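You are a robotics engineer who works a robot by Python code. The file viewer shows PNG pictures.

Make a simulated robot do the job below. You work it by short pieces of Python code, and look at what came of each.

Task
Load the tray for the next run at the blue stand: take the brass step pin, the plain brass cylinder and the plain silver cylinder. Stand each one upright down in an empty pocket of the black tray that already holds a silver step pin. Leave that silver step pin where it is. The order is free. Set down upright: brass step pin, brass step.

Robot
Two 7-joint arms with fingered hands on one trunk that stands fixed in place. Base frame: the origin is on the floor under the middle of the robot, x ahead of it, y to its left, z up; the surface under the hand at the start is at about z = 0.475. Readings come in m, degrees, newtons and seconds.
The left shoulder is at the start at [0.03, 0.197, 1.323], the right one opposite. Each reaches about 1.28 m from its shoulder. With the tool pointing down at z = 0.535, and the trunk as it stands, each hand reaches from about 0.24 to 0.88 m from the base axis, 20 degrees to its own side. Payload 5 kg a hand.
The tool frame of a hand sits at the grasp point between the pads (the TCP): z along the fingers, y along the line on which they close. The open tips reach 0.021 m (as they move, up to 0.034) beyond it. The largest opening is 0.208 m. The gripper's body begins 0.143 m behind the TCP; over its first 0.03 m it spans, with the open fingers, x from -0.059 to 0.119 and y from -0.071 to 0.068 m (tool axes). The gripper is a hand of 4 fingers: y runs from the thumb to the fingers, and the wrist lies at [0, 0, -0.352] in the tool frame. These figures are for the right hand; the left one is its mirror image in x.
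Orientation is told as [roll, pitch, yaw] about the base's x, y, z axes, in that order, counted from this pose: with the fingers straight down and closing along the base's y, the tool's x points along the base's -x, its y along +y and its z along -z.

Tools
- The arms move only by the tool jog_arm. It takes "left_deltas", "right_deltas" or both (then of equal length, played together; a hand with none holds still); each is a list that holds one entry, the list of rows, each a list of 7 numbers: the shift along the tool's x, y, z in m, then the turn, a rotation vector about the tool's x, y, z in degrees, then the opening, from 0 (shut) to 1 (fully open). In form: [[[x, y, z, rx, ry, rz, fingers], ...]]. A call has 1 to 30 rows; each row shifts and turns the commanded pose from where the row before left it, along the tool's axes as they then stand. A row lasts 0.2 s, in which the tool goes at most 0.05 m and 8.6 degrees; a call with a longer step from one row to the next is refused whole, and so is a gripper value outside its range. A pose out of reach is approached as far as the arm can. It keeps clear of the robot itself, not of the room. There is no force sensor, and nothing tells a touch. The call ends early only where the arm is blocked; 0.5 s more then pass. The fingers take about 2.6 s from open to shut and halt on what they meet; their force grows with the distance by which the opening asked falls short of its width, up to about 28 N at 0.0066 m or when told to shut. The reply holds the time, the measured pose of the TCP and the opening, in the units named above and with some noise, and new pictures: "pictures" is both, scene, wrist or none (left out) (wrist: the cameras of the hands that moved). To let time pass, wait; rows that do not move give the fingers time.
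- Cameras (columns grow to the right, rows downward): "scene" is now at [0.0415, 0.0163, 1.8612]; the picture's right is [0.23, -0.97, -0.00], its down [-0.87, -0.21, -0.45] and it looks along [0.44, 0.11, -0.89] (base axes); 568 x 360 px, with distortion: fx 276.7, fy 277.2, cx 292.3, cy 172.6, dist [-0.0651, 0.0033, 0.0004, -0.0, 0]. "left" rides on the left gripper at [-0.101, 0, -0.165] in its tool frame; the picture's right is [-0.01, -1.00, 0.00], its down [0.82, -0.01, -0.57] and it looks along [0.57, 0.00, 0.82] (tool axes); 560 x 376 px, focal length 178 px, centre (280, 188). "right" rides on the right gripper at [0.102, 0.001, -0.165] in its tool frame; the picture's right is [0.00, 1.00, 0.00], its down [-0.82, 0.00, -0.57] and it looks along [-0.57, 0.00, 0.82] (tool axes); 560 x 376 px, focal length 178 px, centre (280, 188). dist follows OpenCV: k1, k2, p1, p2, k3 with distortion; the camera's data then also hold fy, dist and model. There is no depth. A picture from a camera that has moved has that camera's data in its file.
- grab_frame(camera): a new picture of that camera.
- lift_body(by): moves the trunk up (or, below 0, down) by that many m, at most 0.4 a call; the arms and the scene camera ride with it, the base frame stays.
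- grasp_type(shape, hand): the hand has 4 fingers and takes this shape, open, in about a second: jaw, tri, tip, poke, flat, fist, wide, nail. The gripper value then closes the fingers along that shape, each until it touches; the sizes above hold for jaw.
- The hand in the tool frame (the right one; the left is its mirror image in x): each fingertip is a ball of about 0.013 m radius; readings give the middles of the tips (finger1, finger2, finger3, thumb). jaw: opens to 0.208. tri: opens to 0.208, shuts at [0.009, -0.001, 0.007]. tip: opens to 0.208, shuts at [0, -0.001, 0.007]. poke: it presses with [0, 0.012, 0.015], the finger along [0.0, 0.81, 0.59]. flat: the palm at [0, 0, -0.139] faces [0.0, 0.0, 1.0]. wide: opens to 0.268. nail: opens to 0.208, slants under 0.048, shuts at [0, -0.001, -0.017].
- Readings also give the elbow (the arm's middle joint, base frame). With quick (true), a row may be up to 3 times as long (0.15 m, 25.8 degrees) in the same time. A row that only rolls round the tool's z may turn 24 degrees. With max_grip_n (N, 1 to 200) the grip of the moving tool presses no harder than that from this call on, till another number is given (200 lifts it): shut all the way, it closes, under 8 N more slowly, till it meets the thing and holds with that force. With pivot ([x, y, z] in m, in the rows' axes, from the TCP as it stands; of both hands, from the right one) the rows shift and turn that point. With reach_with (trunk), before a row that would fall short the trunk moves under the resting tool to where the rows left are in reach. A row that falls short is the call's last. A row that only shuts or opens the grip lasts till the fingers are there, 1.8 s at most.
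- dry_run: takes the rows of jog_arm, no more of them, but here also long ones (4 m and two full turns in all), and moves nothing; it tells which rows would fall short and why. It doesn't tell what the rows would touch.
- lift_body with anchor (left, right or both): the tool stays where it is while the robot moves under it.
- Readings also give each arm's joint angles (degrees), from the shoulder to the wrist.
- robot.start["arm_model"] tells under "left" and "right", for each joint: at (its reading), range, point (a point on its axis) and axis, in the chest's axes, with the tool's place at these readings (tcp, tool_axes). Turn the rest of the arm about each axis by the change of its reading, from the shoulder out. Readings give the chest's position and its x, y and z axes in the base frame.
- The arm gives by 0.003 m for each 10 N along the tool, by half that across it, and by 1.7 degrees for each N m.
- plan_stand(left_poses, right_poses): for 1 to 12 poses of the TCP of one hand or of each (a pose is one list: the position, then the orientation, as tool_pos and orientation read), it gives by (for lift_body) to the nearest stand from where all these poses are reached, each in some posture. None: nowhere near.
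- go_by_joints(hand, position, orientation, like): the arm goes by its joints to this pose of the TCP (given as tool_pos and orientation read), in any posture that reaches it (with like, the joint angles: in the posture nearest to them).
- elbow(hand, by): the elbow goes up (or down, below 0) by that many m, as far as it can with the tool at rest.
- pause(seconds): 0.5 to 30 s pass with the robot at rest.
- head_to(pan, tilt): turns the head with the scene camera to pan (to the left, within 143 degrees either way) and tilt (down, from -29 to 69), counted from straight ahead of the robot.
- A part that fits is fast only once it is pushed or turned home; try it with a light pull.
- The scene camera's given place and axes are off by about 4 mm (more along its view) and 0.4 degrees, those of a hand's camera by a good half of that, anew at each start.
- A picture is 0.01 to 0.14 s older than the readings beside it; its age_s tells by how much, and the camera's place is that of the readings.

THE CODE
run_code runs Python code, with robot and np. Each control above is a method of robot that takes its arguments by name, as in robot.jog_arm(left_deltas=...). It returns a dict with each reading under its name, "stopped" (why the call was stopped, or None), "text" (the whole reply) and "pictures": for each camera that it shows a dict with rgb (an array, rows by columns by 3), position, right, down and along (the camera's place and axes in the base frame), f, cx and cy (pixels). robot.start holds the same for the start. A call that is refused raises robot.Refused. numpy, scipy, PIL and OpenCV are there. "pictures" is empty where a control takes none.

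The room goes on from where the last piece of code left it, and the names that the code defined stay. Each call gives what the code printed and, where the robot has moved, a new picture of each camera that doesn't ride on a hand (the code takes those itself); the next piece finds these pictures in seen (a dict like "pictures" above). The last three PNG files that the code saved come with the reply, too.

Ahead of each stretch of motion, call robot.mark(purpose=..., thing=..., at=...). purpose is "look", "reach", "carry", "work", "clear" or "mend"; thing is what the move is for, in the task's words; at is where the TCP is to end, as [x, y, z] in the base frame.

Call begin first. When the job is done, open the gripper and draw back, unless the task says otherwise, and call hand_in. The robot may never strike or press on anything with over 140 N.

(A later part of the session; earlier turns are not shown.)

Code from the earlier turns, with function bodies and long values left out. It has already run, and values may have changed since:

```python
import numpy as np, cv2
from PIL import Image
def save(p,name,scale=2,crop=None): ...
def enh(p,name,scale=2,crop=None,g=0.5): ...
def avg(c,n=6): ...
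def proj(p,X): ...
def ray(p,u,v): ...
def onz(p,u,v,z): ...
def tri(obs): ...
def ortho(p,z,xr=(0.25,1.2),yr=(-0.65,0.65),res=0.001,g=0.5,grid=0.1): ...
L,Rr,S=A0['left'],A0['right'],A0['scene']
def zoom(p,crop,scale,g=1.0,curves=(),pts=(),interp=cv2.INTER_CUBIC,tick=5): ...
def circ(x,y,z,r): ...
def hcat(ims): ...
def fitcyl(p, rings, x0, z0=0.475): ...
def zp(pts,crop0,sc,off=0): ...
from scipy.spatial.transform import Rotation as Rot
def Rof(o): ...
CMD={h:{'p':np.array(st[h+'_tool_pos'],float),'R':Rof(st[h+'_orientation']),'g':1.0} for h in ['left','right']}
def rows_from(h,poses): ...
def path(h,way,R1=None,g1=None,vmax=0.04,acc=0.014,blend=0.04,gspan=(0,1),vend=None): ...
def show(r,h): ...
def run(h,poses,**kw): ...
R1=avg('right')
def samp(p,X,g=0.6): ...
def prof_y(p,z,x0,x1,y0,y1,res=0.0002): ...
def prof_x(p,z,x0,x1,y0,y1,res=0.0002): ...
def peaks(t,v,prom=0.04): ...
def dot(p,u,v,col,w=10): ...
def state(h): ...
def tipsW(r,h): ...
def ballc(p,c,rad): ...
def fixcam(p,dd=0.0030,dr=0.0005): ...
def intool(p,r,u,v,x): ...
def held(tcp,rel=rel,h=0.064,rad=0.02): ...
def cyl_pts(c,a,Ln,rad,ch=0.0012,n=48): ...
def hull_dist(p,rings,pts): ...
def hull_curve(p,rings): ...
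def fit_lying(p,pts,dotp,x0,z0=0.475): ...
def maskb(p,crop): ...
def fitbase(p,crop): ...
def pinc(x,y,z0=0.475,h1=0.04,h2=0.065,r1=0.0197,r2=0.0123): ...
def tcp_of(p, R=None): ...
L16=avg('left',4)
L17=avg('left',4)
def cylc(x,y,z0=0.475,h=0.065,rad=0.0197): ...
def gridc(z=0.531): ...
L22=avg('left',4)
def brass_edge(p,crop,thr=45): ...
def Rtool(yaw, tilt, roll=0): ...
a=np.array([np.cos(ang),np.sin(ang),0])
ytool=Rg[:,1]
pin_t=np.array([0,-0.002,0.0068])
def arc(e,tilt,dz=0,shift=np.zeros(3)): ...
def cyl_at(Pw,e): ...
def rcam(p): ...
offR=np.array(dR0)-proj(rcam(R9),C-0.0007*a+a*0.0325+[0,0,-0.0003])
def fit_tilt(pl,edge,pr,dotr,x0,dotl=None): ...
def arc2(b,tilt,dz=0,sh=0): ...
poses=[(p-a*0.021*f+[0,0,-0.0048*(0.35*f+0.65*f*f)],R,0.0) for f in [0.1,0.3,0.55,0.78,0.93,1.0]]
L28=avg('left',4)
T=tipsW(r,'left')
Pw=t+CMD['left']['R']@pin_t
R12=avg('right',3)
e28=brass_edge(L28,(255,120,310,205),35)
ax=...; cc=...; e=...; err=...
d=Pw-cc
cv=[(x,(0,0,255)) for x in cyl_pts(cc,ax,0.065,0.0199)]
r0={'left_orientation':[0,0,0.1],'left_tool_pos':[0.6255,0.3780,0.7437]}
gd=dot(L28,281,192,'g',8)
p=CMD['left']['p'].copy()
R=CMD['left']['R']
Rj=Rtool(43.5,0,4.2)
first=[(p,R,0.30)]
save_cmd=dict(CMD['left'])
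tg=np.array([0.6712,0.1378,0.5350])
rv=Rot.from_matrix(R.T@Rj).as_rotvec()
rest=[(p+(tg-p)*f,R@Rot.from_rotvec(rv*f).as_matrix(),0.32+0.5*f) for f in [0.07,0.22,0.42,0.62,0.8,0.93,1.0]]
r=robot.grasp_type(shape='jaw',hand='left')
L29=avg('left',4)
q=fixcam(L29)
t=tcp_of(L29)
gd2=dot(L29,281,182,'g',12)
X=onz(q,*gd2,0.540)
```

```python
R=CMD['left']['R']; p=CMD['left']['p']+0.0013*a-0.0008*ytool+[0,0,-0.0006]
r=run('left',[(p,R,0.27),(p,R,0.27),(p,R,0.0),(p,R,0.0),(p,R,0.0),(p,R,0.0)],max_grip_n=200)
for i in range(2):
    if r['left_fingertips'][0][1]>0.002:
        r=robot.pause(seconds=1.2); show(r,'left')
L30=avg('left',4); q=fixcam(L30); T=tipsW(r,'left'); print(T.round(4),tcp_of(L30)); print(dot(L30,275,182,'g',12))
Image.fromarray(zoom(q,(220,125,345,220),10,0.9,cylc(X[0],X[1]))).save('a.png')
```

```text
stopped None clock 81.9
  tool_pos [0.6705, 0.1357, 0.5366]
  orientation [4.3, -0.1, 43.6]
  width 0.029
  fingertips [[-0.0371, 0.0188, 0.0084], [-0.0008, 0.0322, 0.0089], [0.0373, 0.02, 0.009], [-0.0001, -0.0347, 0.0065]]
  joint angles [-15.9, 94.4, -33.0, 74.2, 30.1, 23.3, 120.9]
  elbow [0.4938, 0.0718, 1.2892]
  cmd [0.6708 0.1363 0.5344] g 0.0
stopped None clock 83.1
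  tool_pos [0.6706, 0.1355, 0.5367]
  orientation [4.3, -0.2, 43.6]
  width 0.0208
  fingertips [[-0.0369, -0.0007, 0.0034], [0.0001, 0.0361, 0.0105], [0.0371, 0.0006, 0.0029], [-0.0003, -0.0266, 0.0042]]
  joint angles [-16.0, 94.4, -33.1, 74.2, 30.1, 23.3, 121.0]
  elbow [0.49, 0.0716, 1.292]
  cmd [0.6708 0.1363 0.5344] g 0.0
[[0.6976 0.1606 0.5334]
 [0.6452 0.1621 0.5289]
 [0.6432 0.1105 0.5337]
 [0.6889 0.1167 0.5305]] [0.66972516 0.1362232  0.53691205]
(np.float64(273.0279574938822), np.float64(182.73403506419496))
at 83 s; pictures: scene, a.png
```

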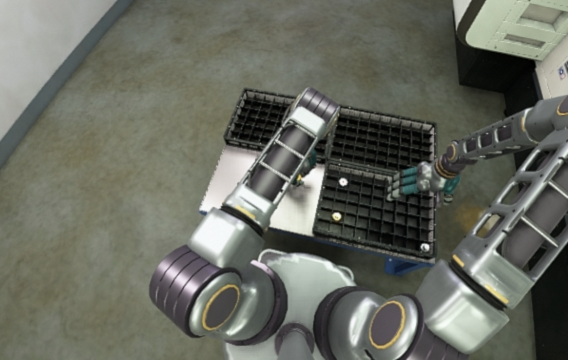

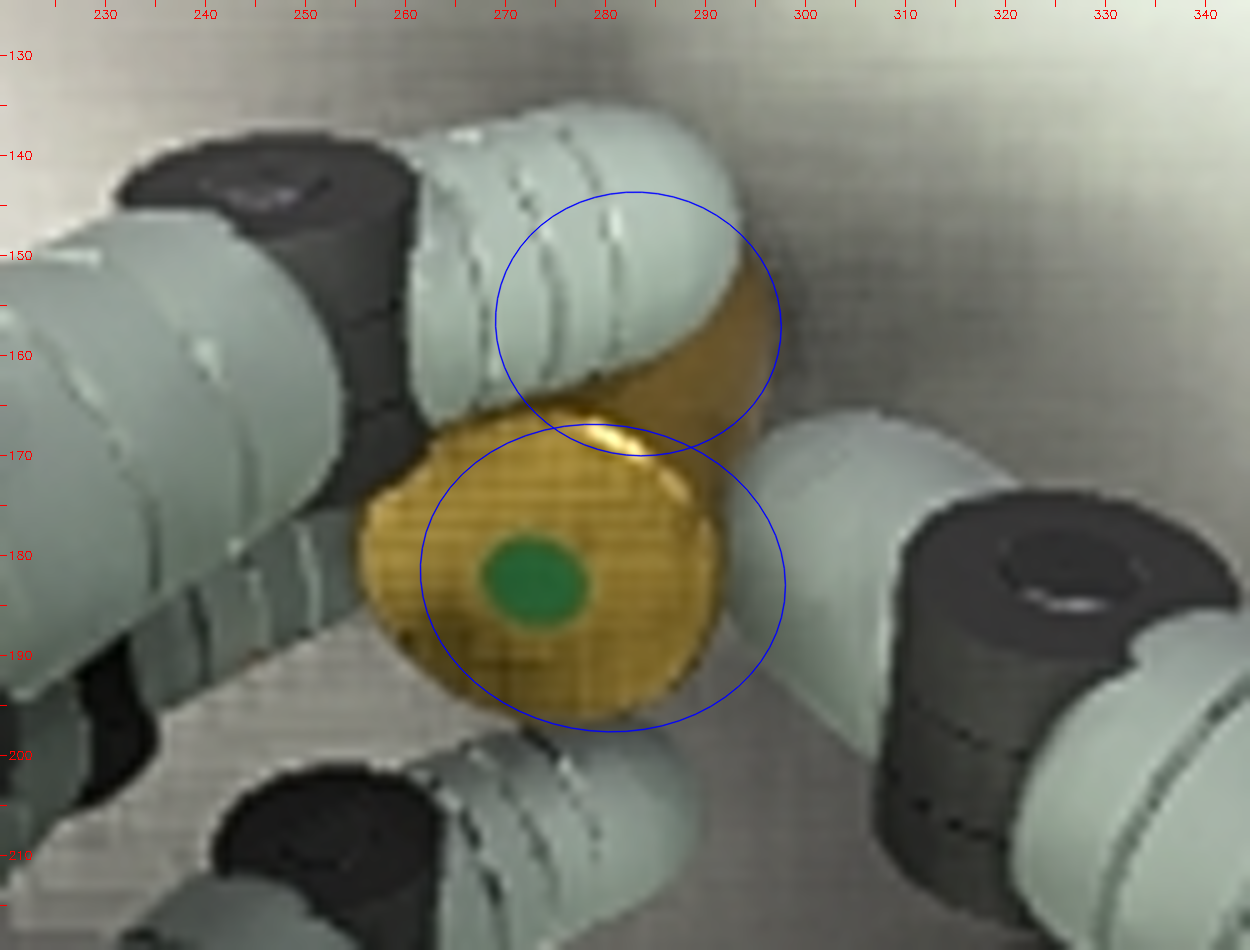

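```python
q22=fixcam(L22); sil=onz(q22,*dot(L22,278,155,'r',10),0.549); pinp=onz(fixcam(L16),279.7,156.8,0.549); print(sil,pinp)
for px in (0.5702,0.631):
  for yaw in (-55,-45,-20,43.5,50,55):
    R=Rtool(yaw,0,4.2); t=np.array([px,-0.104,0.5555])-0.003*R[:,1]
    pts=[([x,y,0.006],0.013) for x in (-0.037,0.037) for y in np.linspace(-0.005,0.042,12)]+[([0,y,0.008],0.013) for y in (0.033,0.042)]+[([0,y,0.006],0.015) for y in (-0.027,-0.035,-0.043)]
    g=[min(np.linalg.norm((t+R@x)[:2]-o[:2])-rad-ro for x,rad in pts) for o,ro in ((sil,0.02),(pinp,0.0122))]
    print(px,yaw,np.round(g,4))
```

```text
[ 0.69350214 -0.10003985  0.549     ] [ 0.51073801 -0.09867991  0.549     ]
0.5702 -55 [0.0378 0.0113]
0.5702 -45 [0.0364 0.0068]
0.5702 -20 [ 0.0448 -0.0031]
0.5702 43.5 [ 0.0597 -0.0192]
0.5702 50 [ 0.0595 -0.0152]
0.5702 55 [ 0.0562 -0.0108]
0.631 -55 [-0.0182  0.0616]
0.631 -45 [-0.0242  0.0649]
0.631 -20 [-0.0126  0.0577]
0.631 43.5 [0.0014 0.0412]
0.631 50 [0.0053 0.0417]
0.631 55 [0.0042 0.0429]
at 83 s; pictures: none, as the robot has not moved
```

```python
robot.mark(purpose='carry',thing='plain brass cylinder',at=[0.6313,-0.1064,0.555])
p=CMD['left']['p']; Rp=Rtool(51,0,4.2)
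poses=path('left',[p+[0,-0.003,0.02],[0.657,0.075,0.629],[0.6332,-0.1058,0.629],[0.6332,-0.1058,0.600]],R1=Rp,vmax=0.024,acc=0.005,blend=0.03,vend=0.005)
d=robot.dry_run(left_deltas=[rows_from('left',poses)]); print(len(poses),d['text'])
if 'every row is in reach' in d['text']:
    r=run('left',poses)
    L31=avg('left',4); q=fixcam(L31); T=tipsW(r,'left'); t=tcp_of(L31); print(T.round(4),t); gd3=dot(L31,274,182,'g',12); print(gd3,onz(q,*gd3,t[2]+0.004))
    GY=[-0.0730,-0.1353,-0.1977]
    yt=Rp[:,1]; b=t+0.002*yt; tp=t+0.006*yt
    pc=[(circ(b[0],b[1],t[2]-0.061,0.0197),(0,0,255)),(circ(tp[0],tp[1],t[2]+0.004,0.0197),(0,0,255))]
    Image.fromarray(zoom(q,(210,70,380,230),8,0.7,gridc()+pc)).save('a.png')
```

```text
17 every row is in reach
left fingertips at the last pose, as now bent (base frame): [[0.655, -0.079, 0.599], [0.603, -0.084, 0.595], [0.607, -0.135, 0.599], [0.651, -0.123, 0.596]]
stopped None clock 87.0
  tool_pos [0.6311, -0.1068, 0.602]
  orientation [4.3, 0.3, 51.0]
  width 0.0171
  fingertips [[-0.0373, -0.0034, 0.0028], [0.0005, 0.0345, 0.0103], [0.0367, -0.0015, 0.0028], [0.0, -0.0278, 0.0054]]
  joint angles [-39.3, 96.8, -34.3, 74.5, 37.6, 31.7, 143.6]
  elbow [0.4111, -0.0962, 1.3333]
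  cmd [ 0.6332 -0.1058  0.6   ] g 0.0
[[ 0.657  -0.0798  0.5988]
 [ 0.6034 -0.0851  0.5943]
 [ 0.609  -0.1361  0.5993]
 [ 0.6523 -0.124   0.5945]] [ 0.63095856 -0.10661156  0.60220077]
(np.float64(274.3911158956344), np.float64(181.66741267458002)) [ 0.62683966 -0.10273182  0.60620077]
at 87 s; pictures: scene, a.png
```

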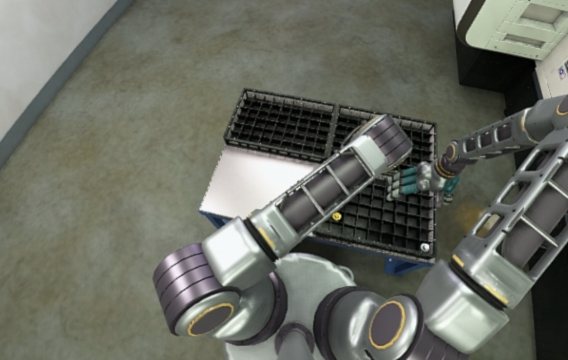

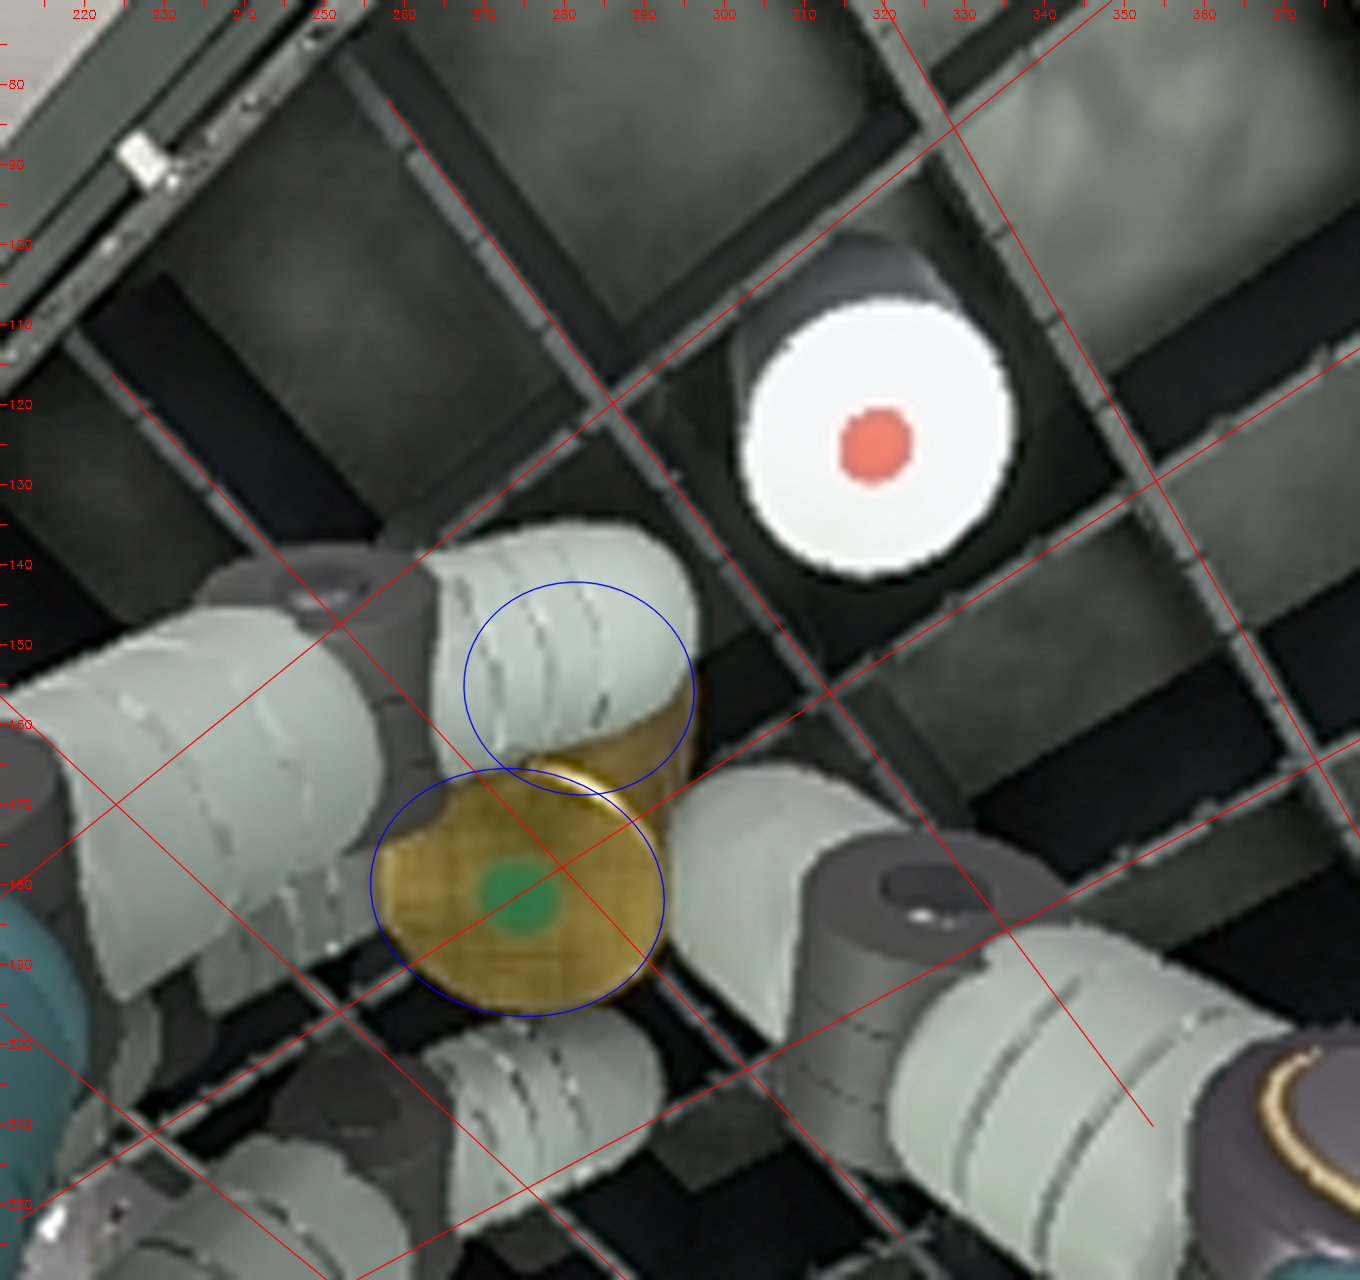

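```python
r=run('left',path('left',[[0.6335,-0.1058,0.5528]],vmax=0.014,acc=0.006,vend=0.003))
L32=avg('left',4); q=fixcam(L32); T=tipsW(r,'left'); t=tcp_of(L32); print(T.round(4),t); print(dot(L32,274,182,'g',12))
Image.fromarray(zoom(q,(210,100,370,240),8,0.7,gridc())).save('a.png')
```

```text
stopped None clock 88.6
  tool_pos [0.6323, -0.1078, 0.5555]
  orientation [4.2, -0.2, 50.8]
  width 0.0167
  fingertips [[-0.0367, -0.004, 0.0031], [0.0002, 0.0343, 0.01], [0.0369, -0.0025, 0.0031], [0.0, -0.0278, 0.0054]]
  joint angles [-37.5, 102.1, -34.6, 69.0, 37.9, 31.2, 144.9]
  elbow [0.411, -0.0979, 1.2863]
  cmd [ 0.6335 -0.1058  0.5528] g 0.0
[[ 0.6584 -0.0817  0.5522]
 [ 0.6051 -0.0859  0.548 ]
 [ 0.6107 -0.1378  0.5521]
 [ 0.6535 -0.1251  0.5481]] [ 0.63177719 -0.10684963  0.55594386]
(np.float64(274.73421035408074), np.float64(181.69592250801753))
at 89 s; pictures: scene, a.png
```

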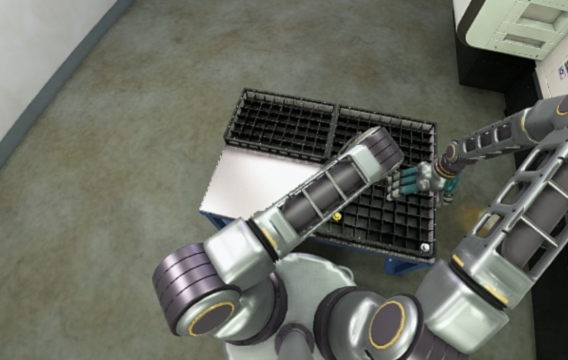

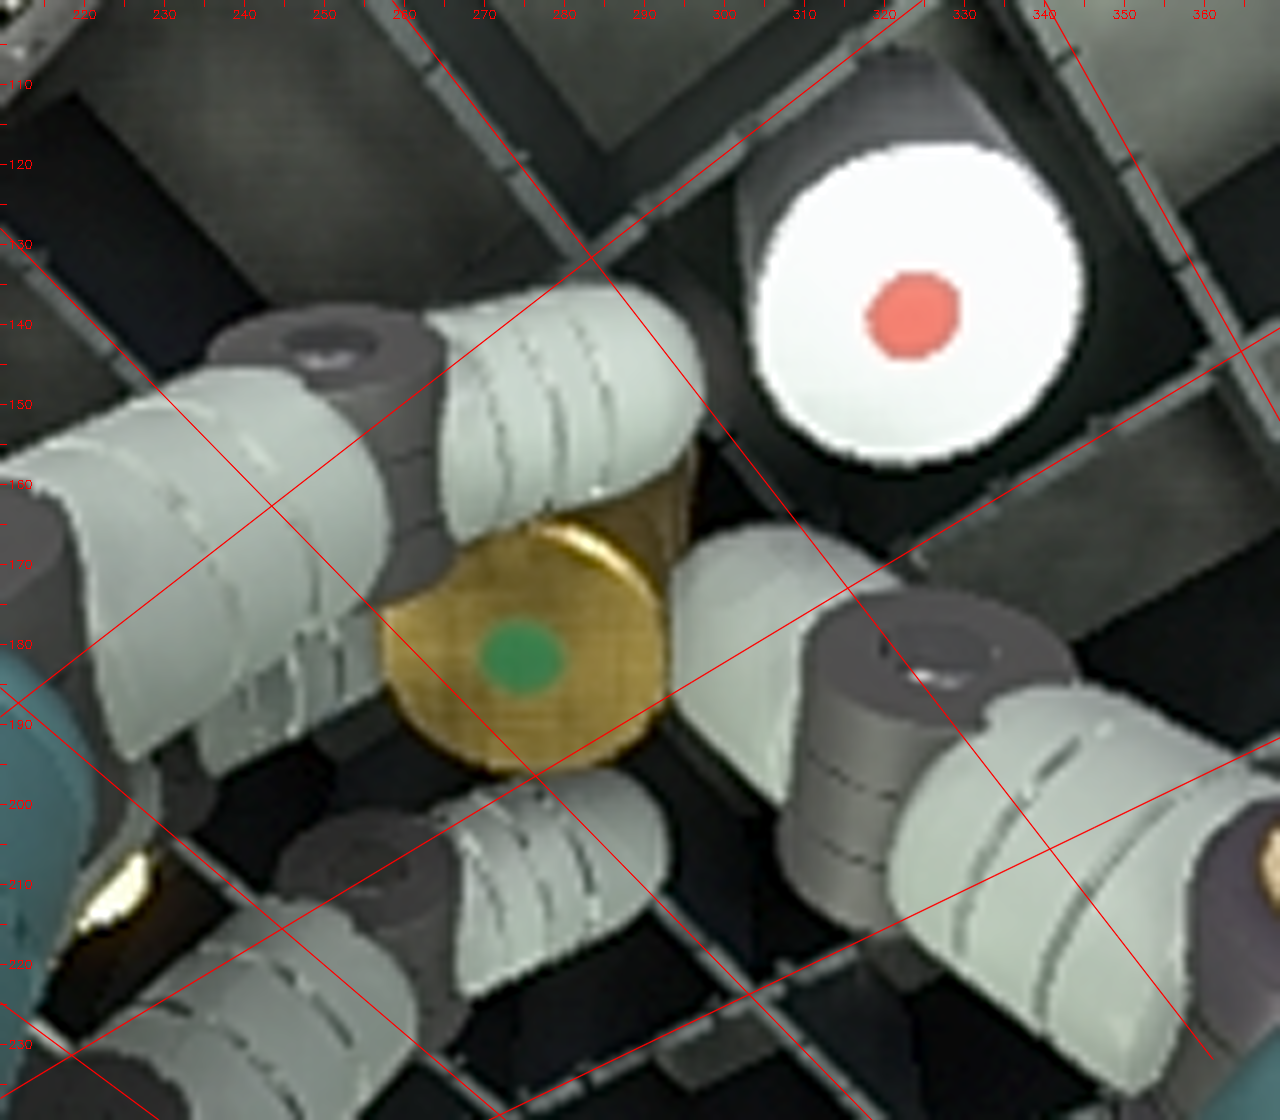

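```python
robot.mark(purpose='clear',thing='plain brass cylinder',at=[0.630,-0.105,0.612])
p=CMD['left']['p'].copy(); R=CMD['left']['R']
p1=p+0.002*R[:,1]+[0,0,-0.0005]
r=run('left',[(p1,R,0.12),(p1,R,0.245),(p1+[0,0,0.007],R,0.26),(p1+[0,0,0.022],R,0.28),(p1+[0,0,0.042],R,0.33),(p1+[0,0,0.058],R,0.40)])
L33=avg('left',4); q=fixcam(L33); t=tcp_of(L33); print(t)
gd4=dot(L33,280,153,'g',12); X=onz(q,*gd4,0.549); print(X)
sd4=dot(L33,*proj(q,sil),'r',10); Xs=onz(q,*sd4,0.549); print(Xs)
Image.fromarray(zoom(q,(200,80,370,230),8,0.7,cylc(X[0],X[1],0.484)+cylc(Xs[0],Xs[1],0.484))).save('a.png')
```

```text
stopped None clock 91.1
  tool_pos [0.6299, -0.106, 0.6123]
  orientation [4.1, -0.2, 50.9]
  width 0.0835
  fingertips [[-0.0368, 0.0537, 0.009], [0.0, 0.0536, 0.0082], [0.0371, 0.0545, 0.008], [-0.0001, -0.0574, 0.0053]]
  joint angles [-40.1, 95.6, -34.3, 76.5, 37.8, 30.9, 143.3]
  elbow [0.4062, -0.1, 1.3435]
  cmd [ 0.6319 -0.1045  0.6104] g 0.4
[ 0.62810243 -0.10577534  0.61267623]
[ 0.62603046 -0.1015657   0.549     ]
[ 0.69042771 -0.09844654  0.549     ]
at 91 s; pictures: scene, a.png
```

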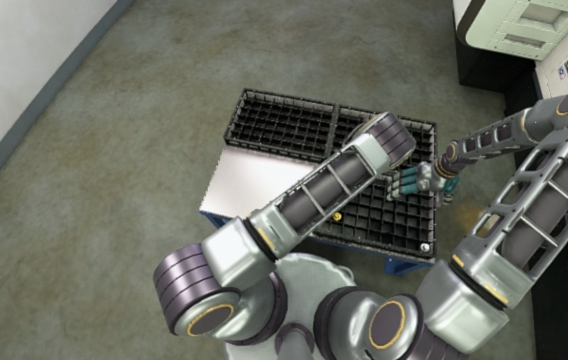

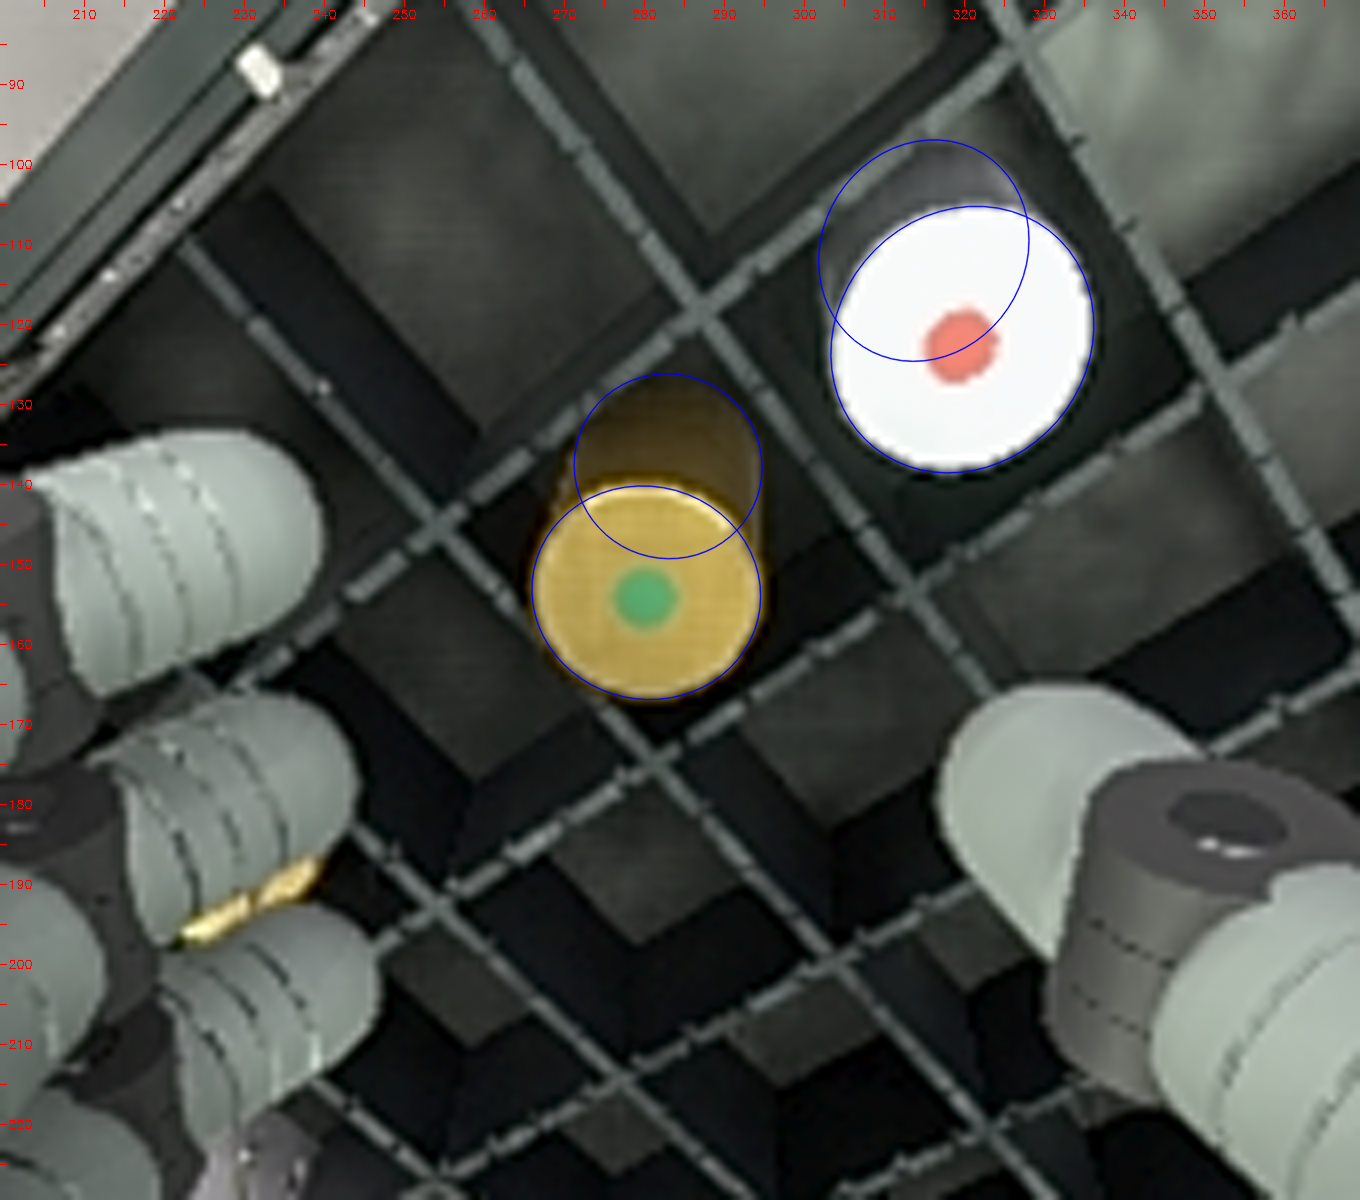

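```python
end=[0.61,0.20,0.745]
robot.mark(purpose='clear',thing='black tray',at=end)
r=run('left',path('left',[[0.628,-0.07,0.68],end],R1=Rtool(15,0,0),g1=1.0,vmax=0.045,acc=0.013,blend=0.06))
Sf=avg('scene',5); Lf_=avg('left',3); Rf=avg('right',3)
Image.fromarray(zoom(Sf,(195,80,455,280),5,0.7,tick=0)).save('s.png')
enh(Lf_,'l.png',2.5,None,0.7)
Image.fromarray(np.vstack([zoom(R1,(150,0,560,150),3.2,0.7,tick=0),zoom(Rf,(150,0,560,150),3.2,0.7,tick=0)])).save('r.png')
```

```text
stopped None clock 94.5
  tool_pos [0.6072, 0.199, 0.7478]
  orientation [0.4, -0.4, 14.9]
  width 0.2078
  fingertips [[-0.0369, 0.1168, 0.0077], [-0.0004, 0.1173, 0.0087], [0.0371, 0.117, 0.008], [-0.0001, -0.1191, 0.006]]
  joint angles [-14.1, 62.8, -26.4, 107.8, 13.9, 12.3, 92.5]
  elbow [0.4628, 0.1777, 1.5236]
  cmd [0.61  0.2   0.745] g 1.0
at 94 s; pictures: scene, s.png, l.png, r.png
```

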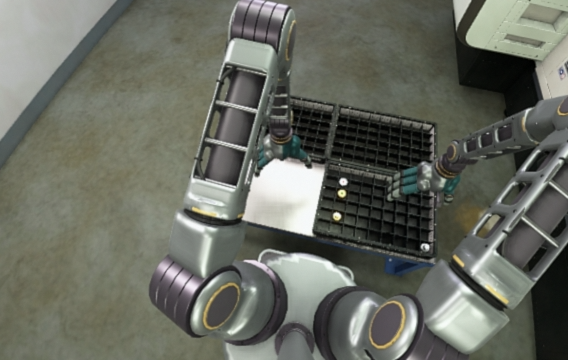

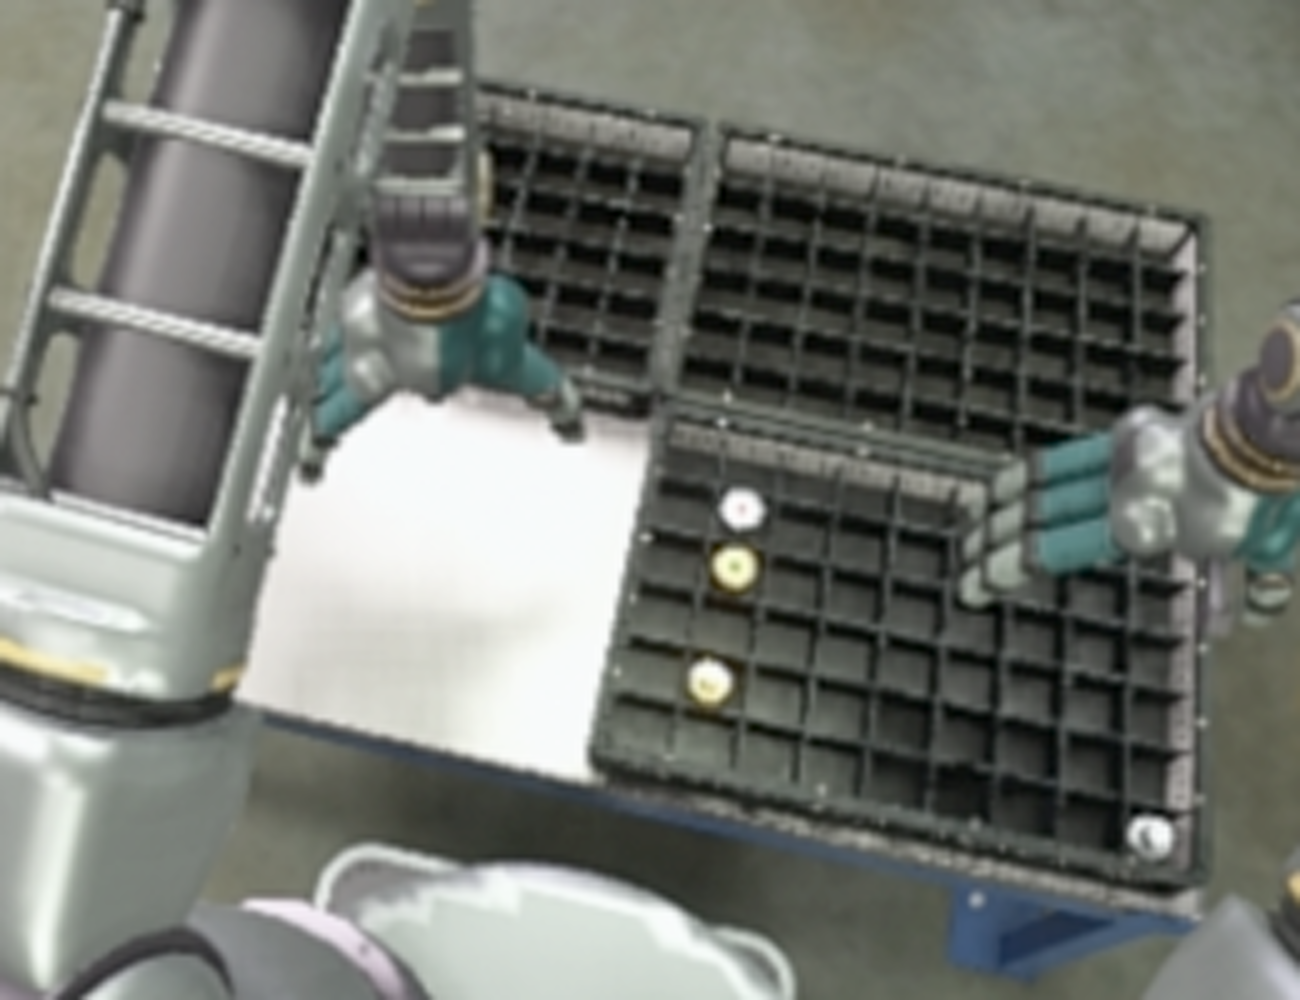

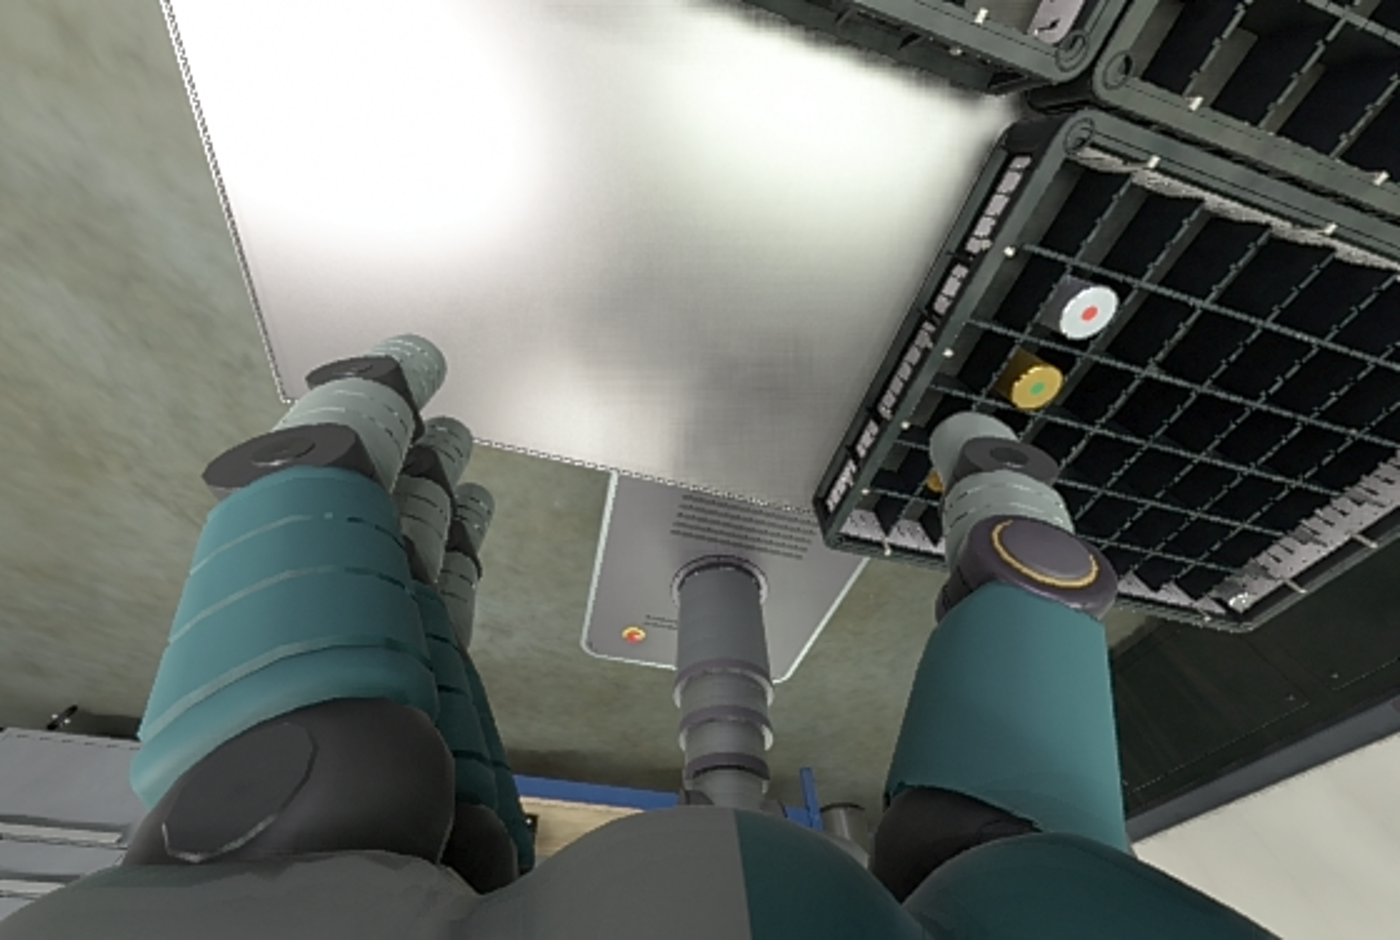

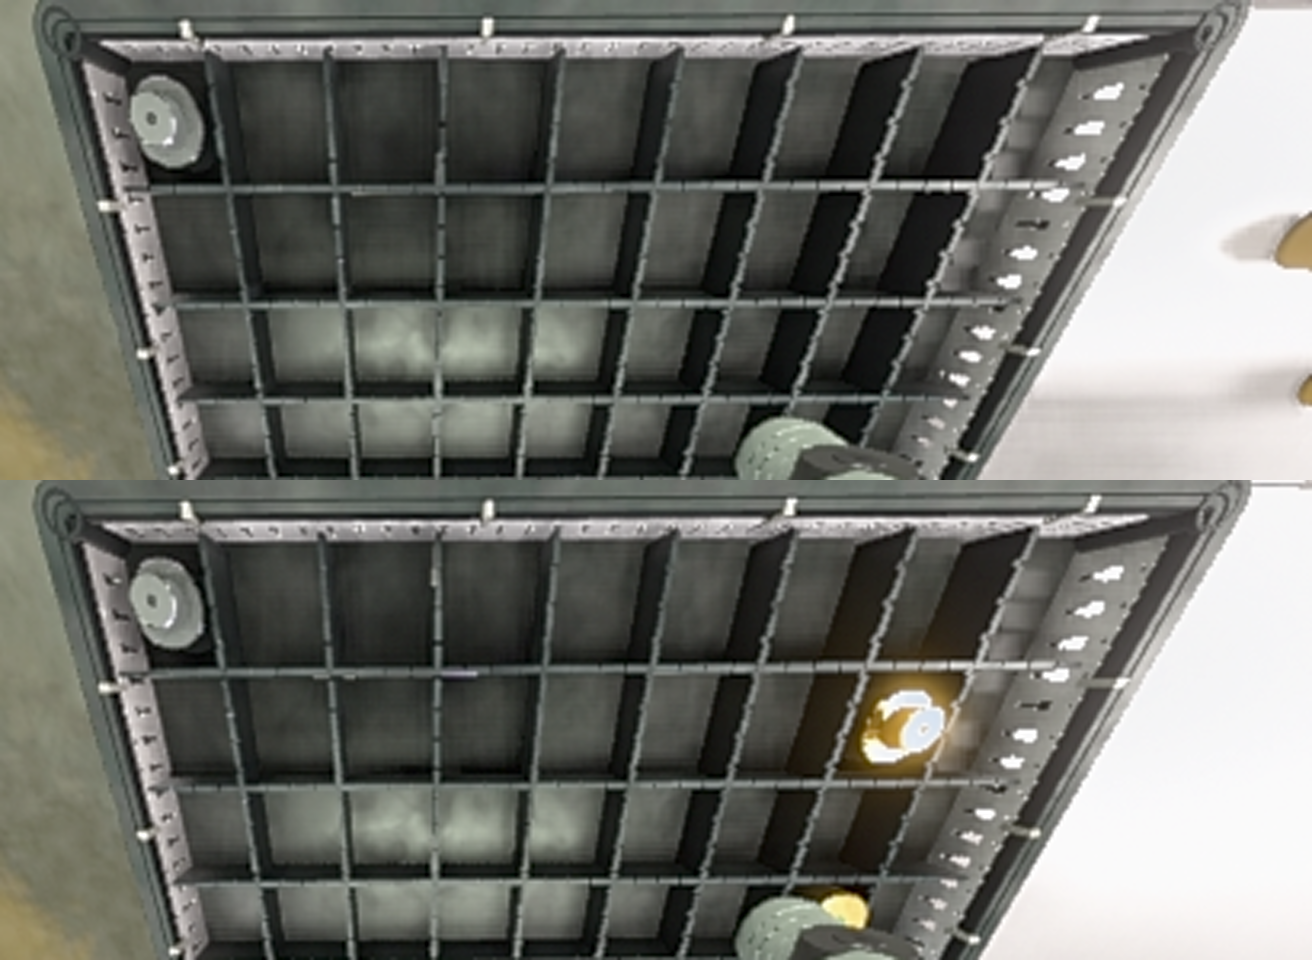

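Request:
hand_in()

```text
Handed in.
```

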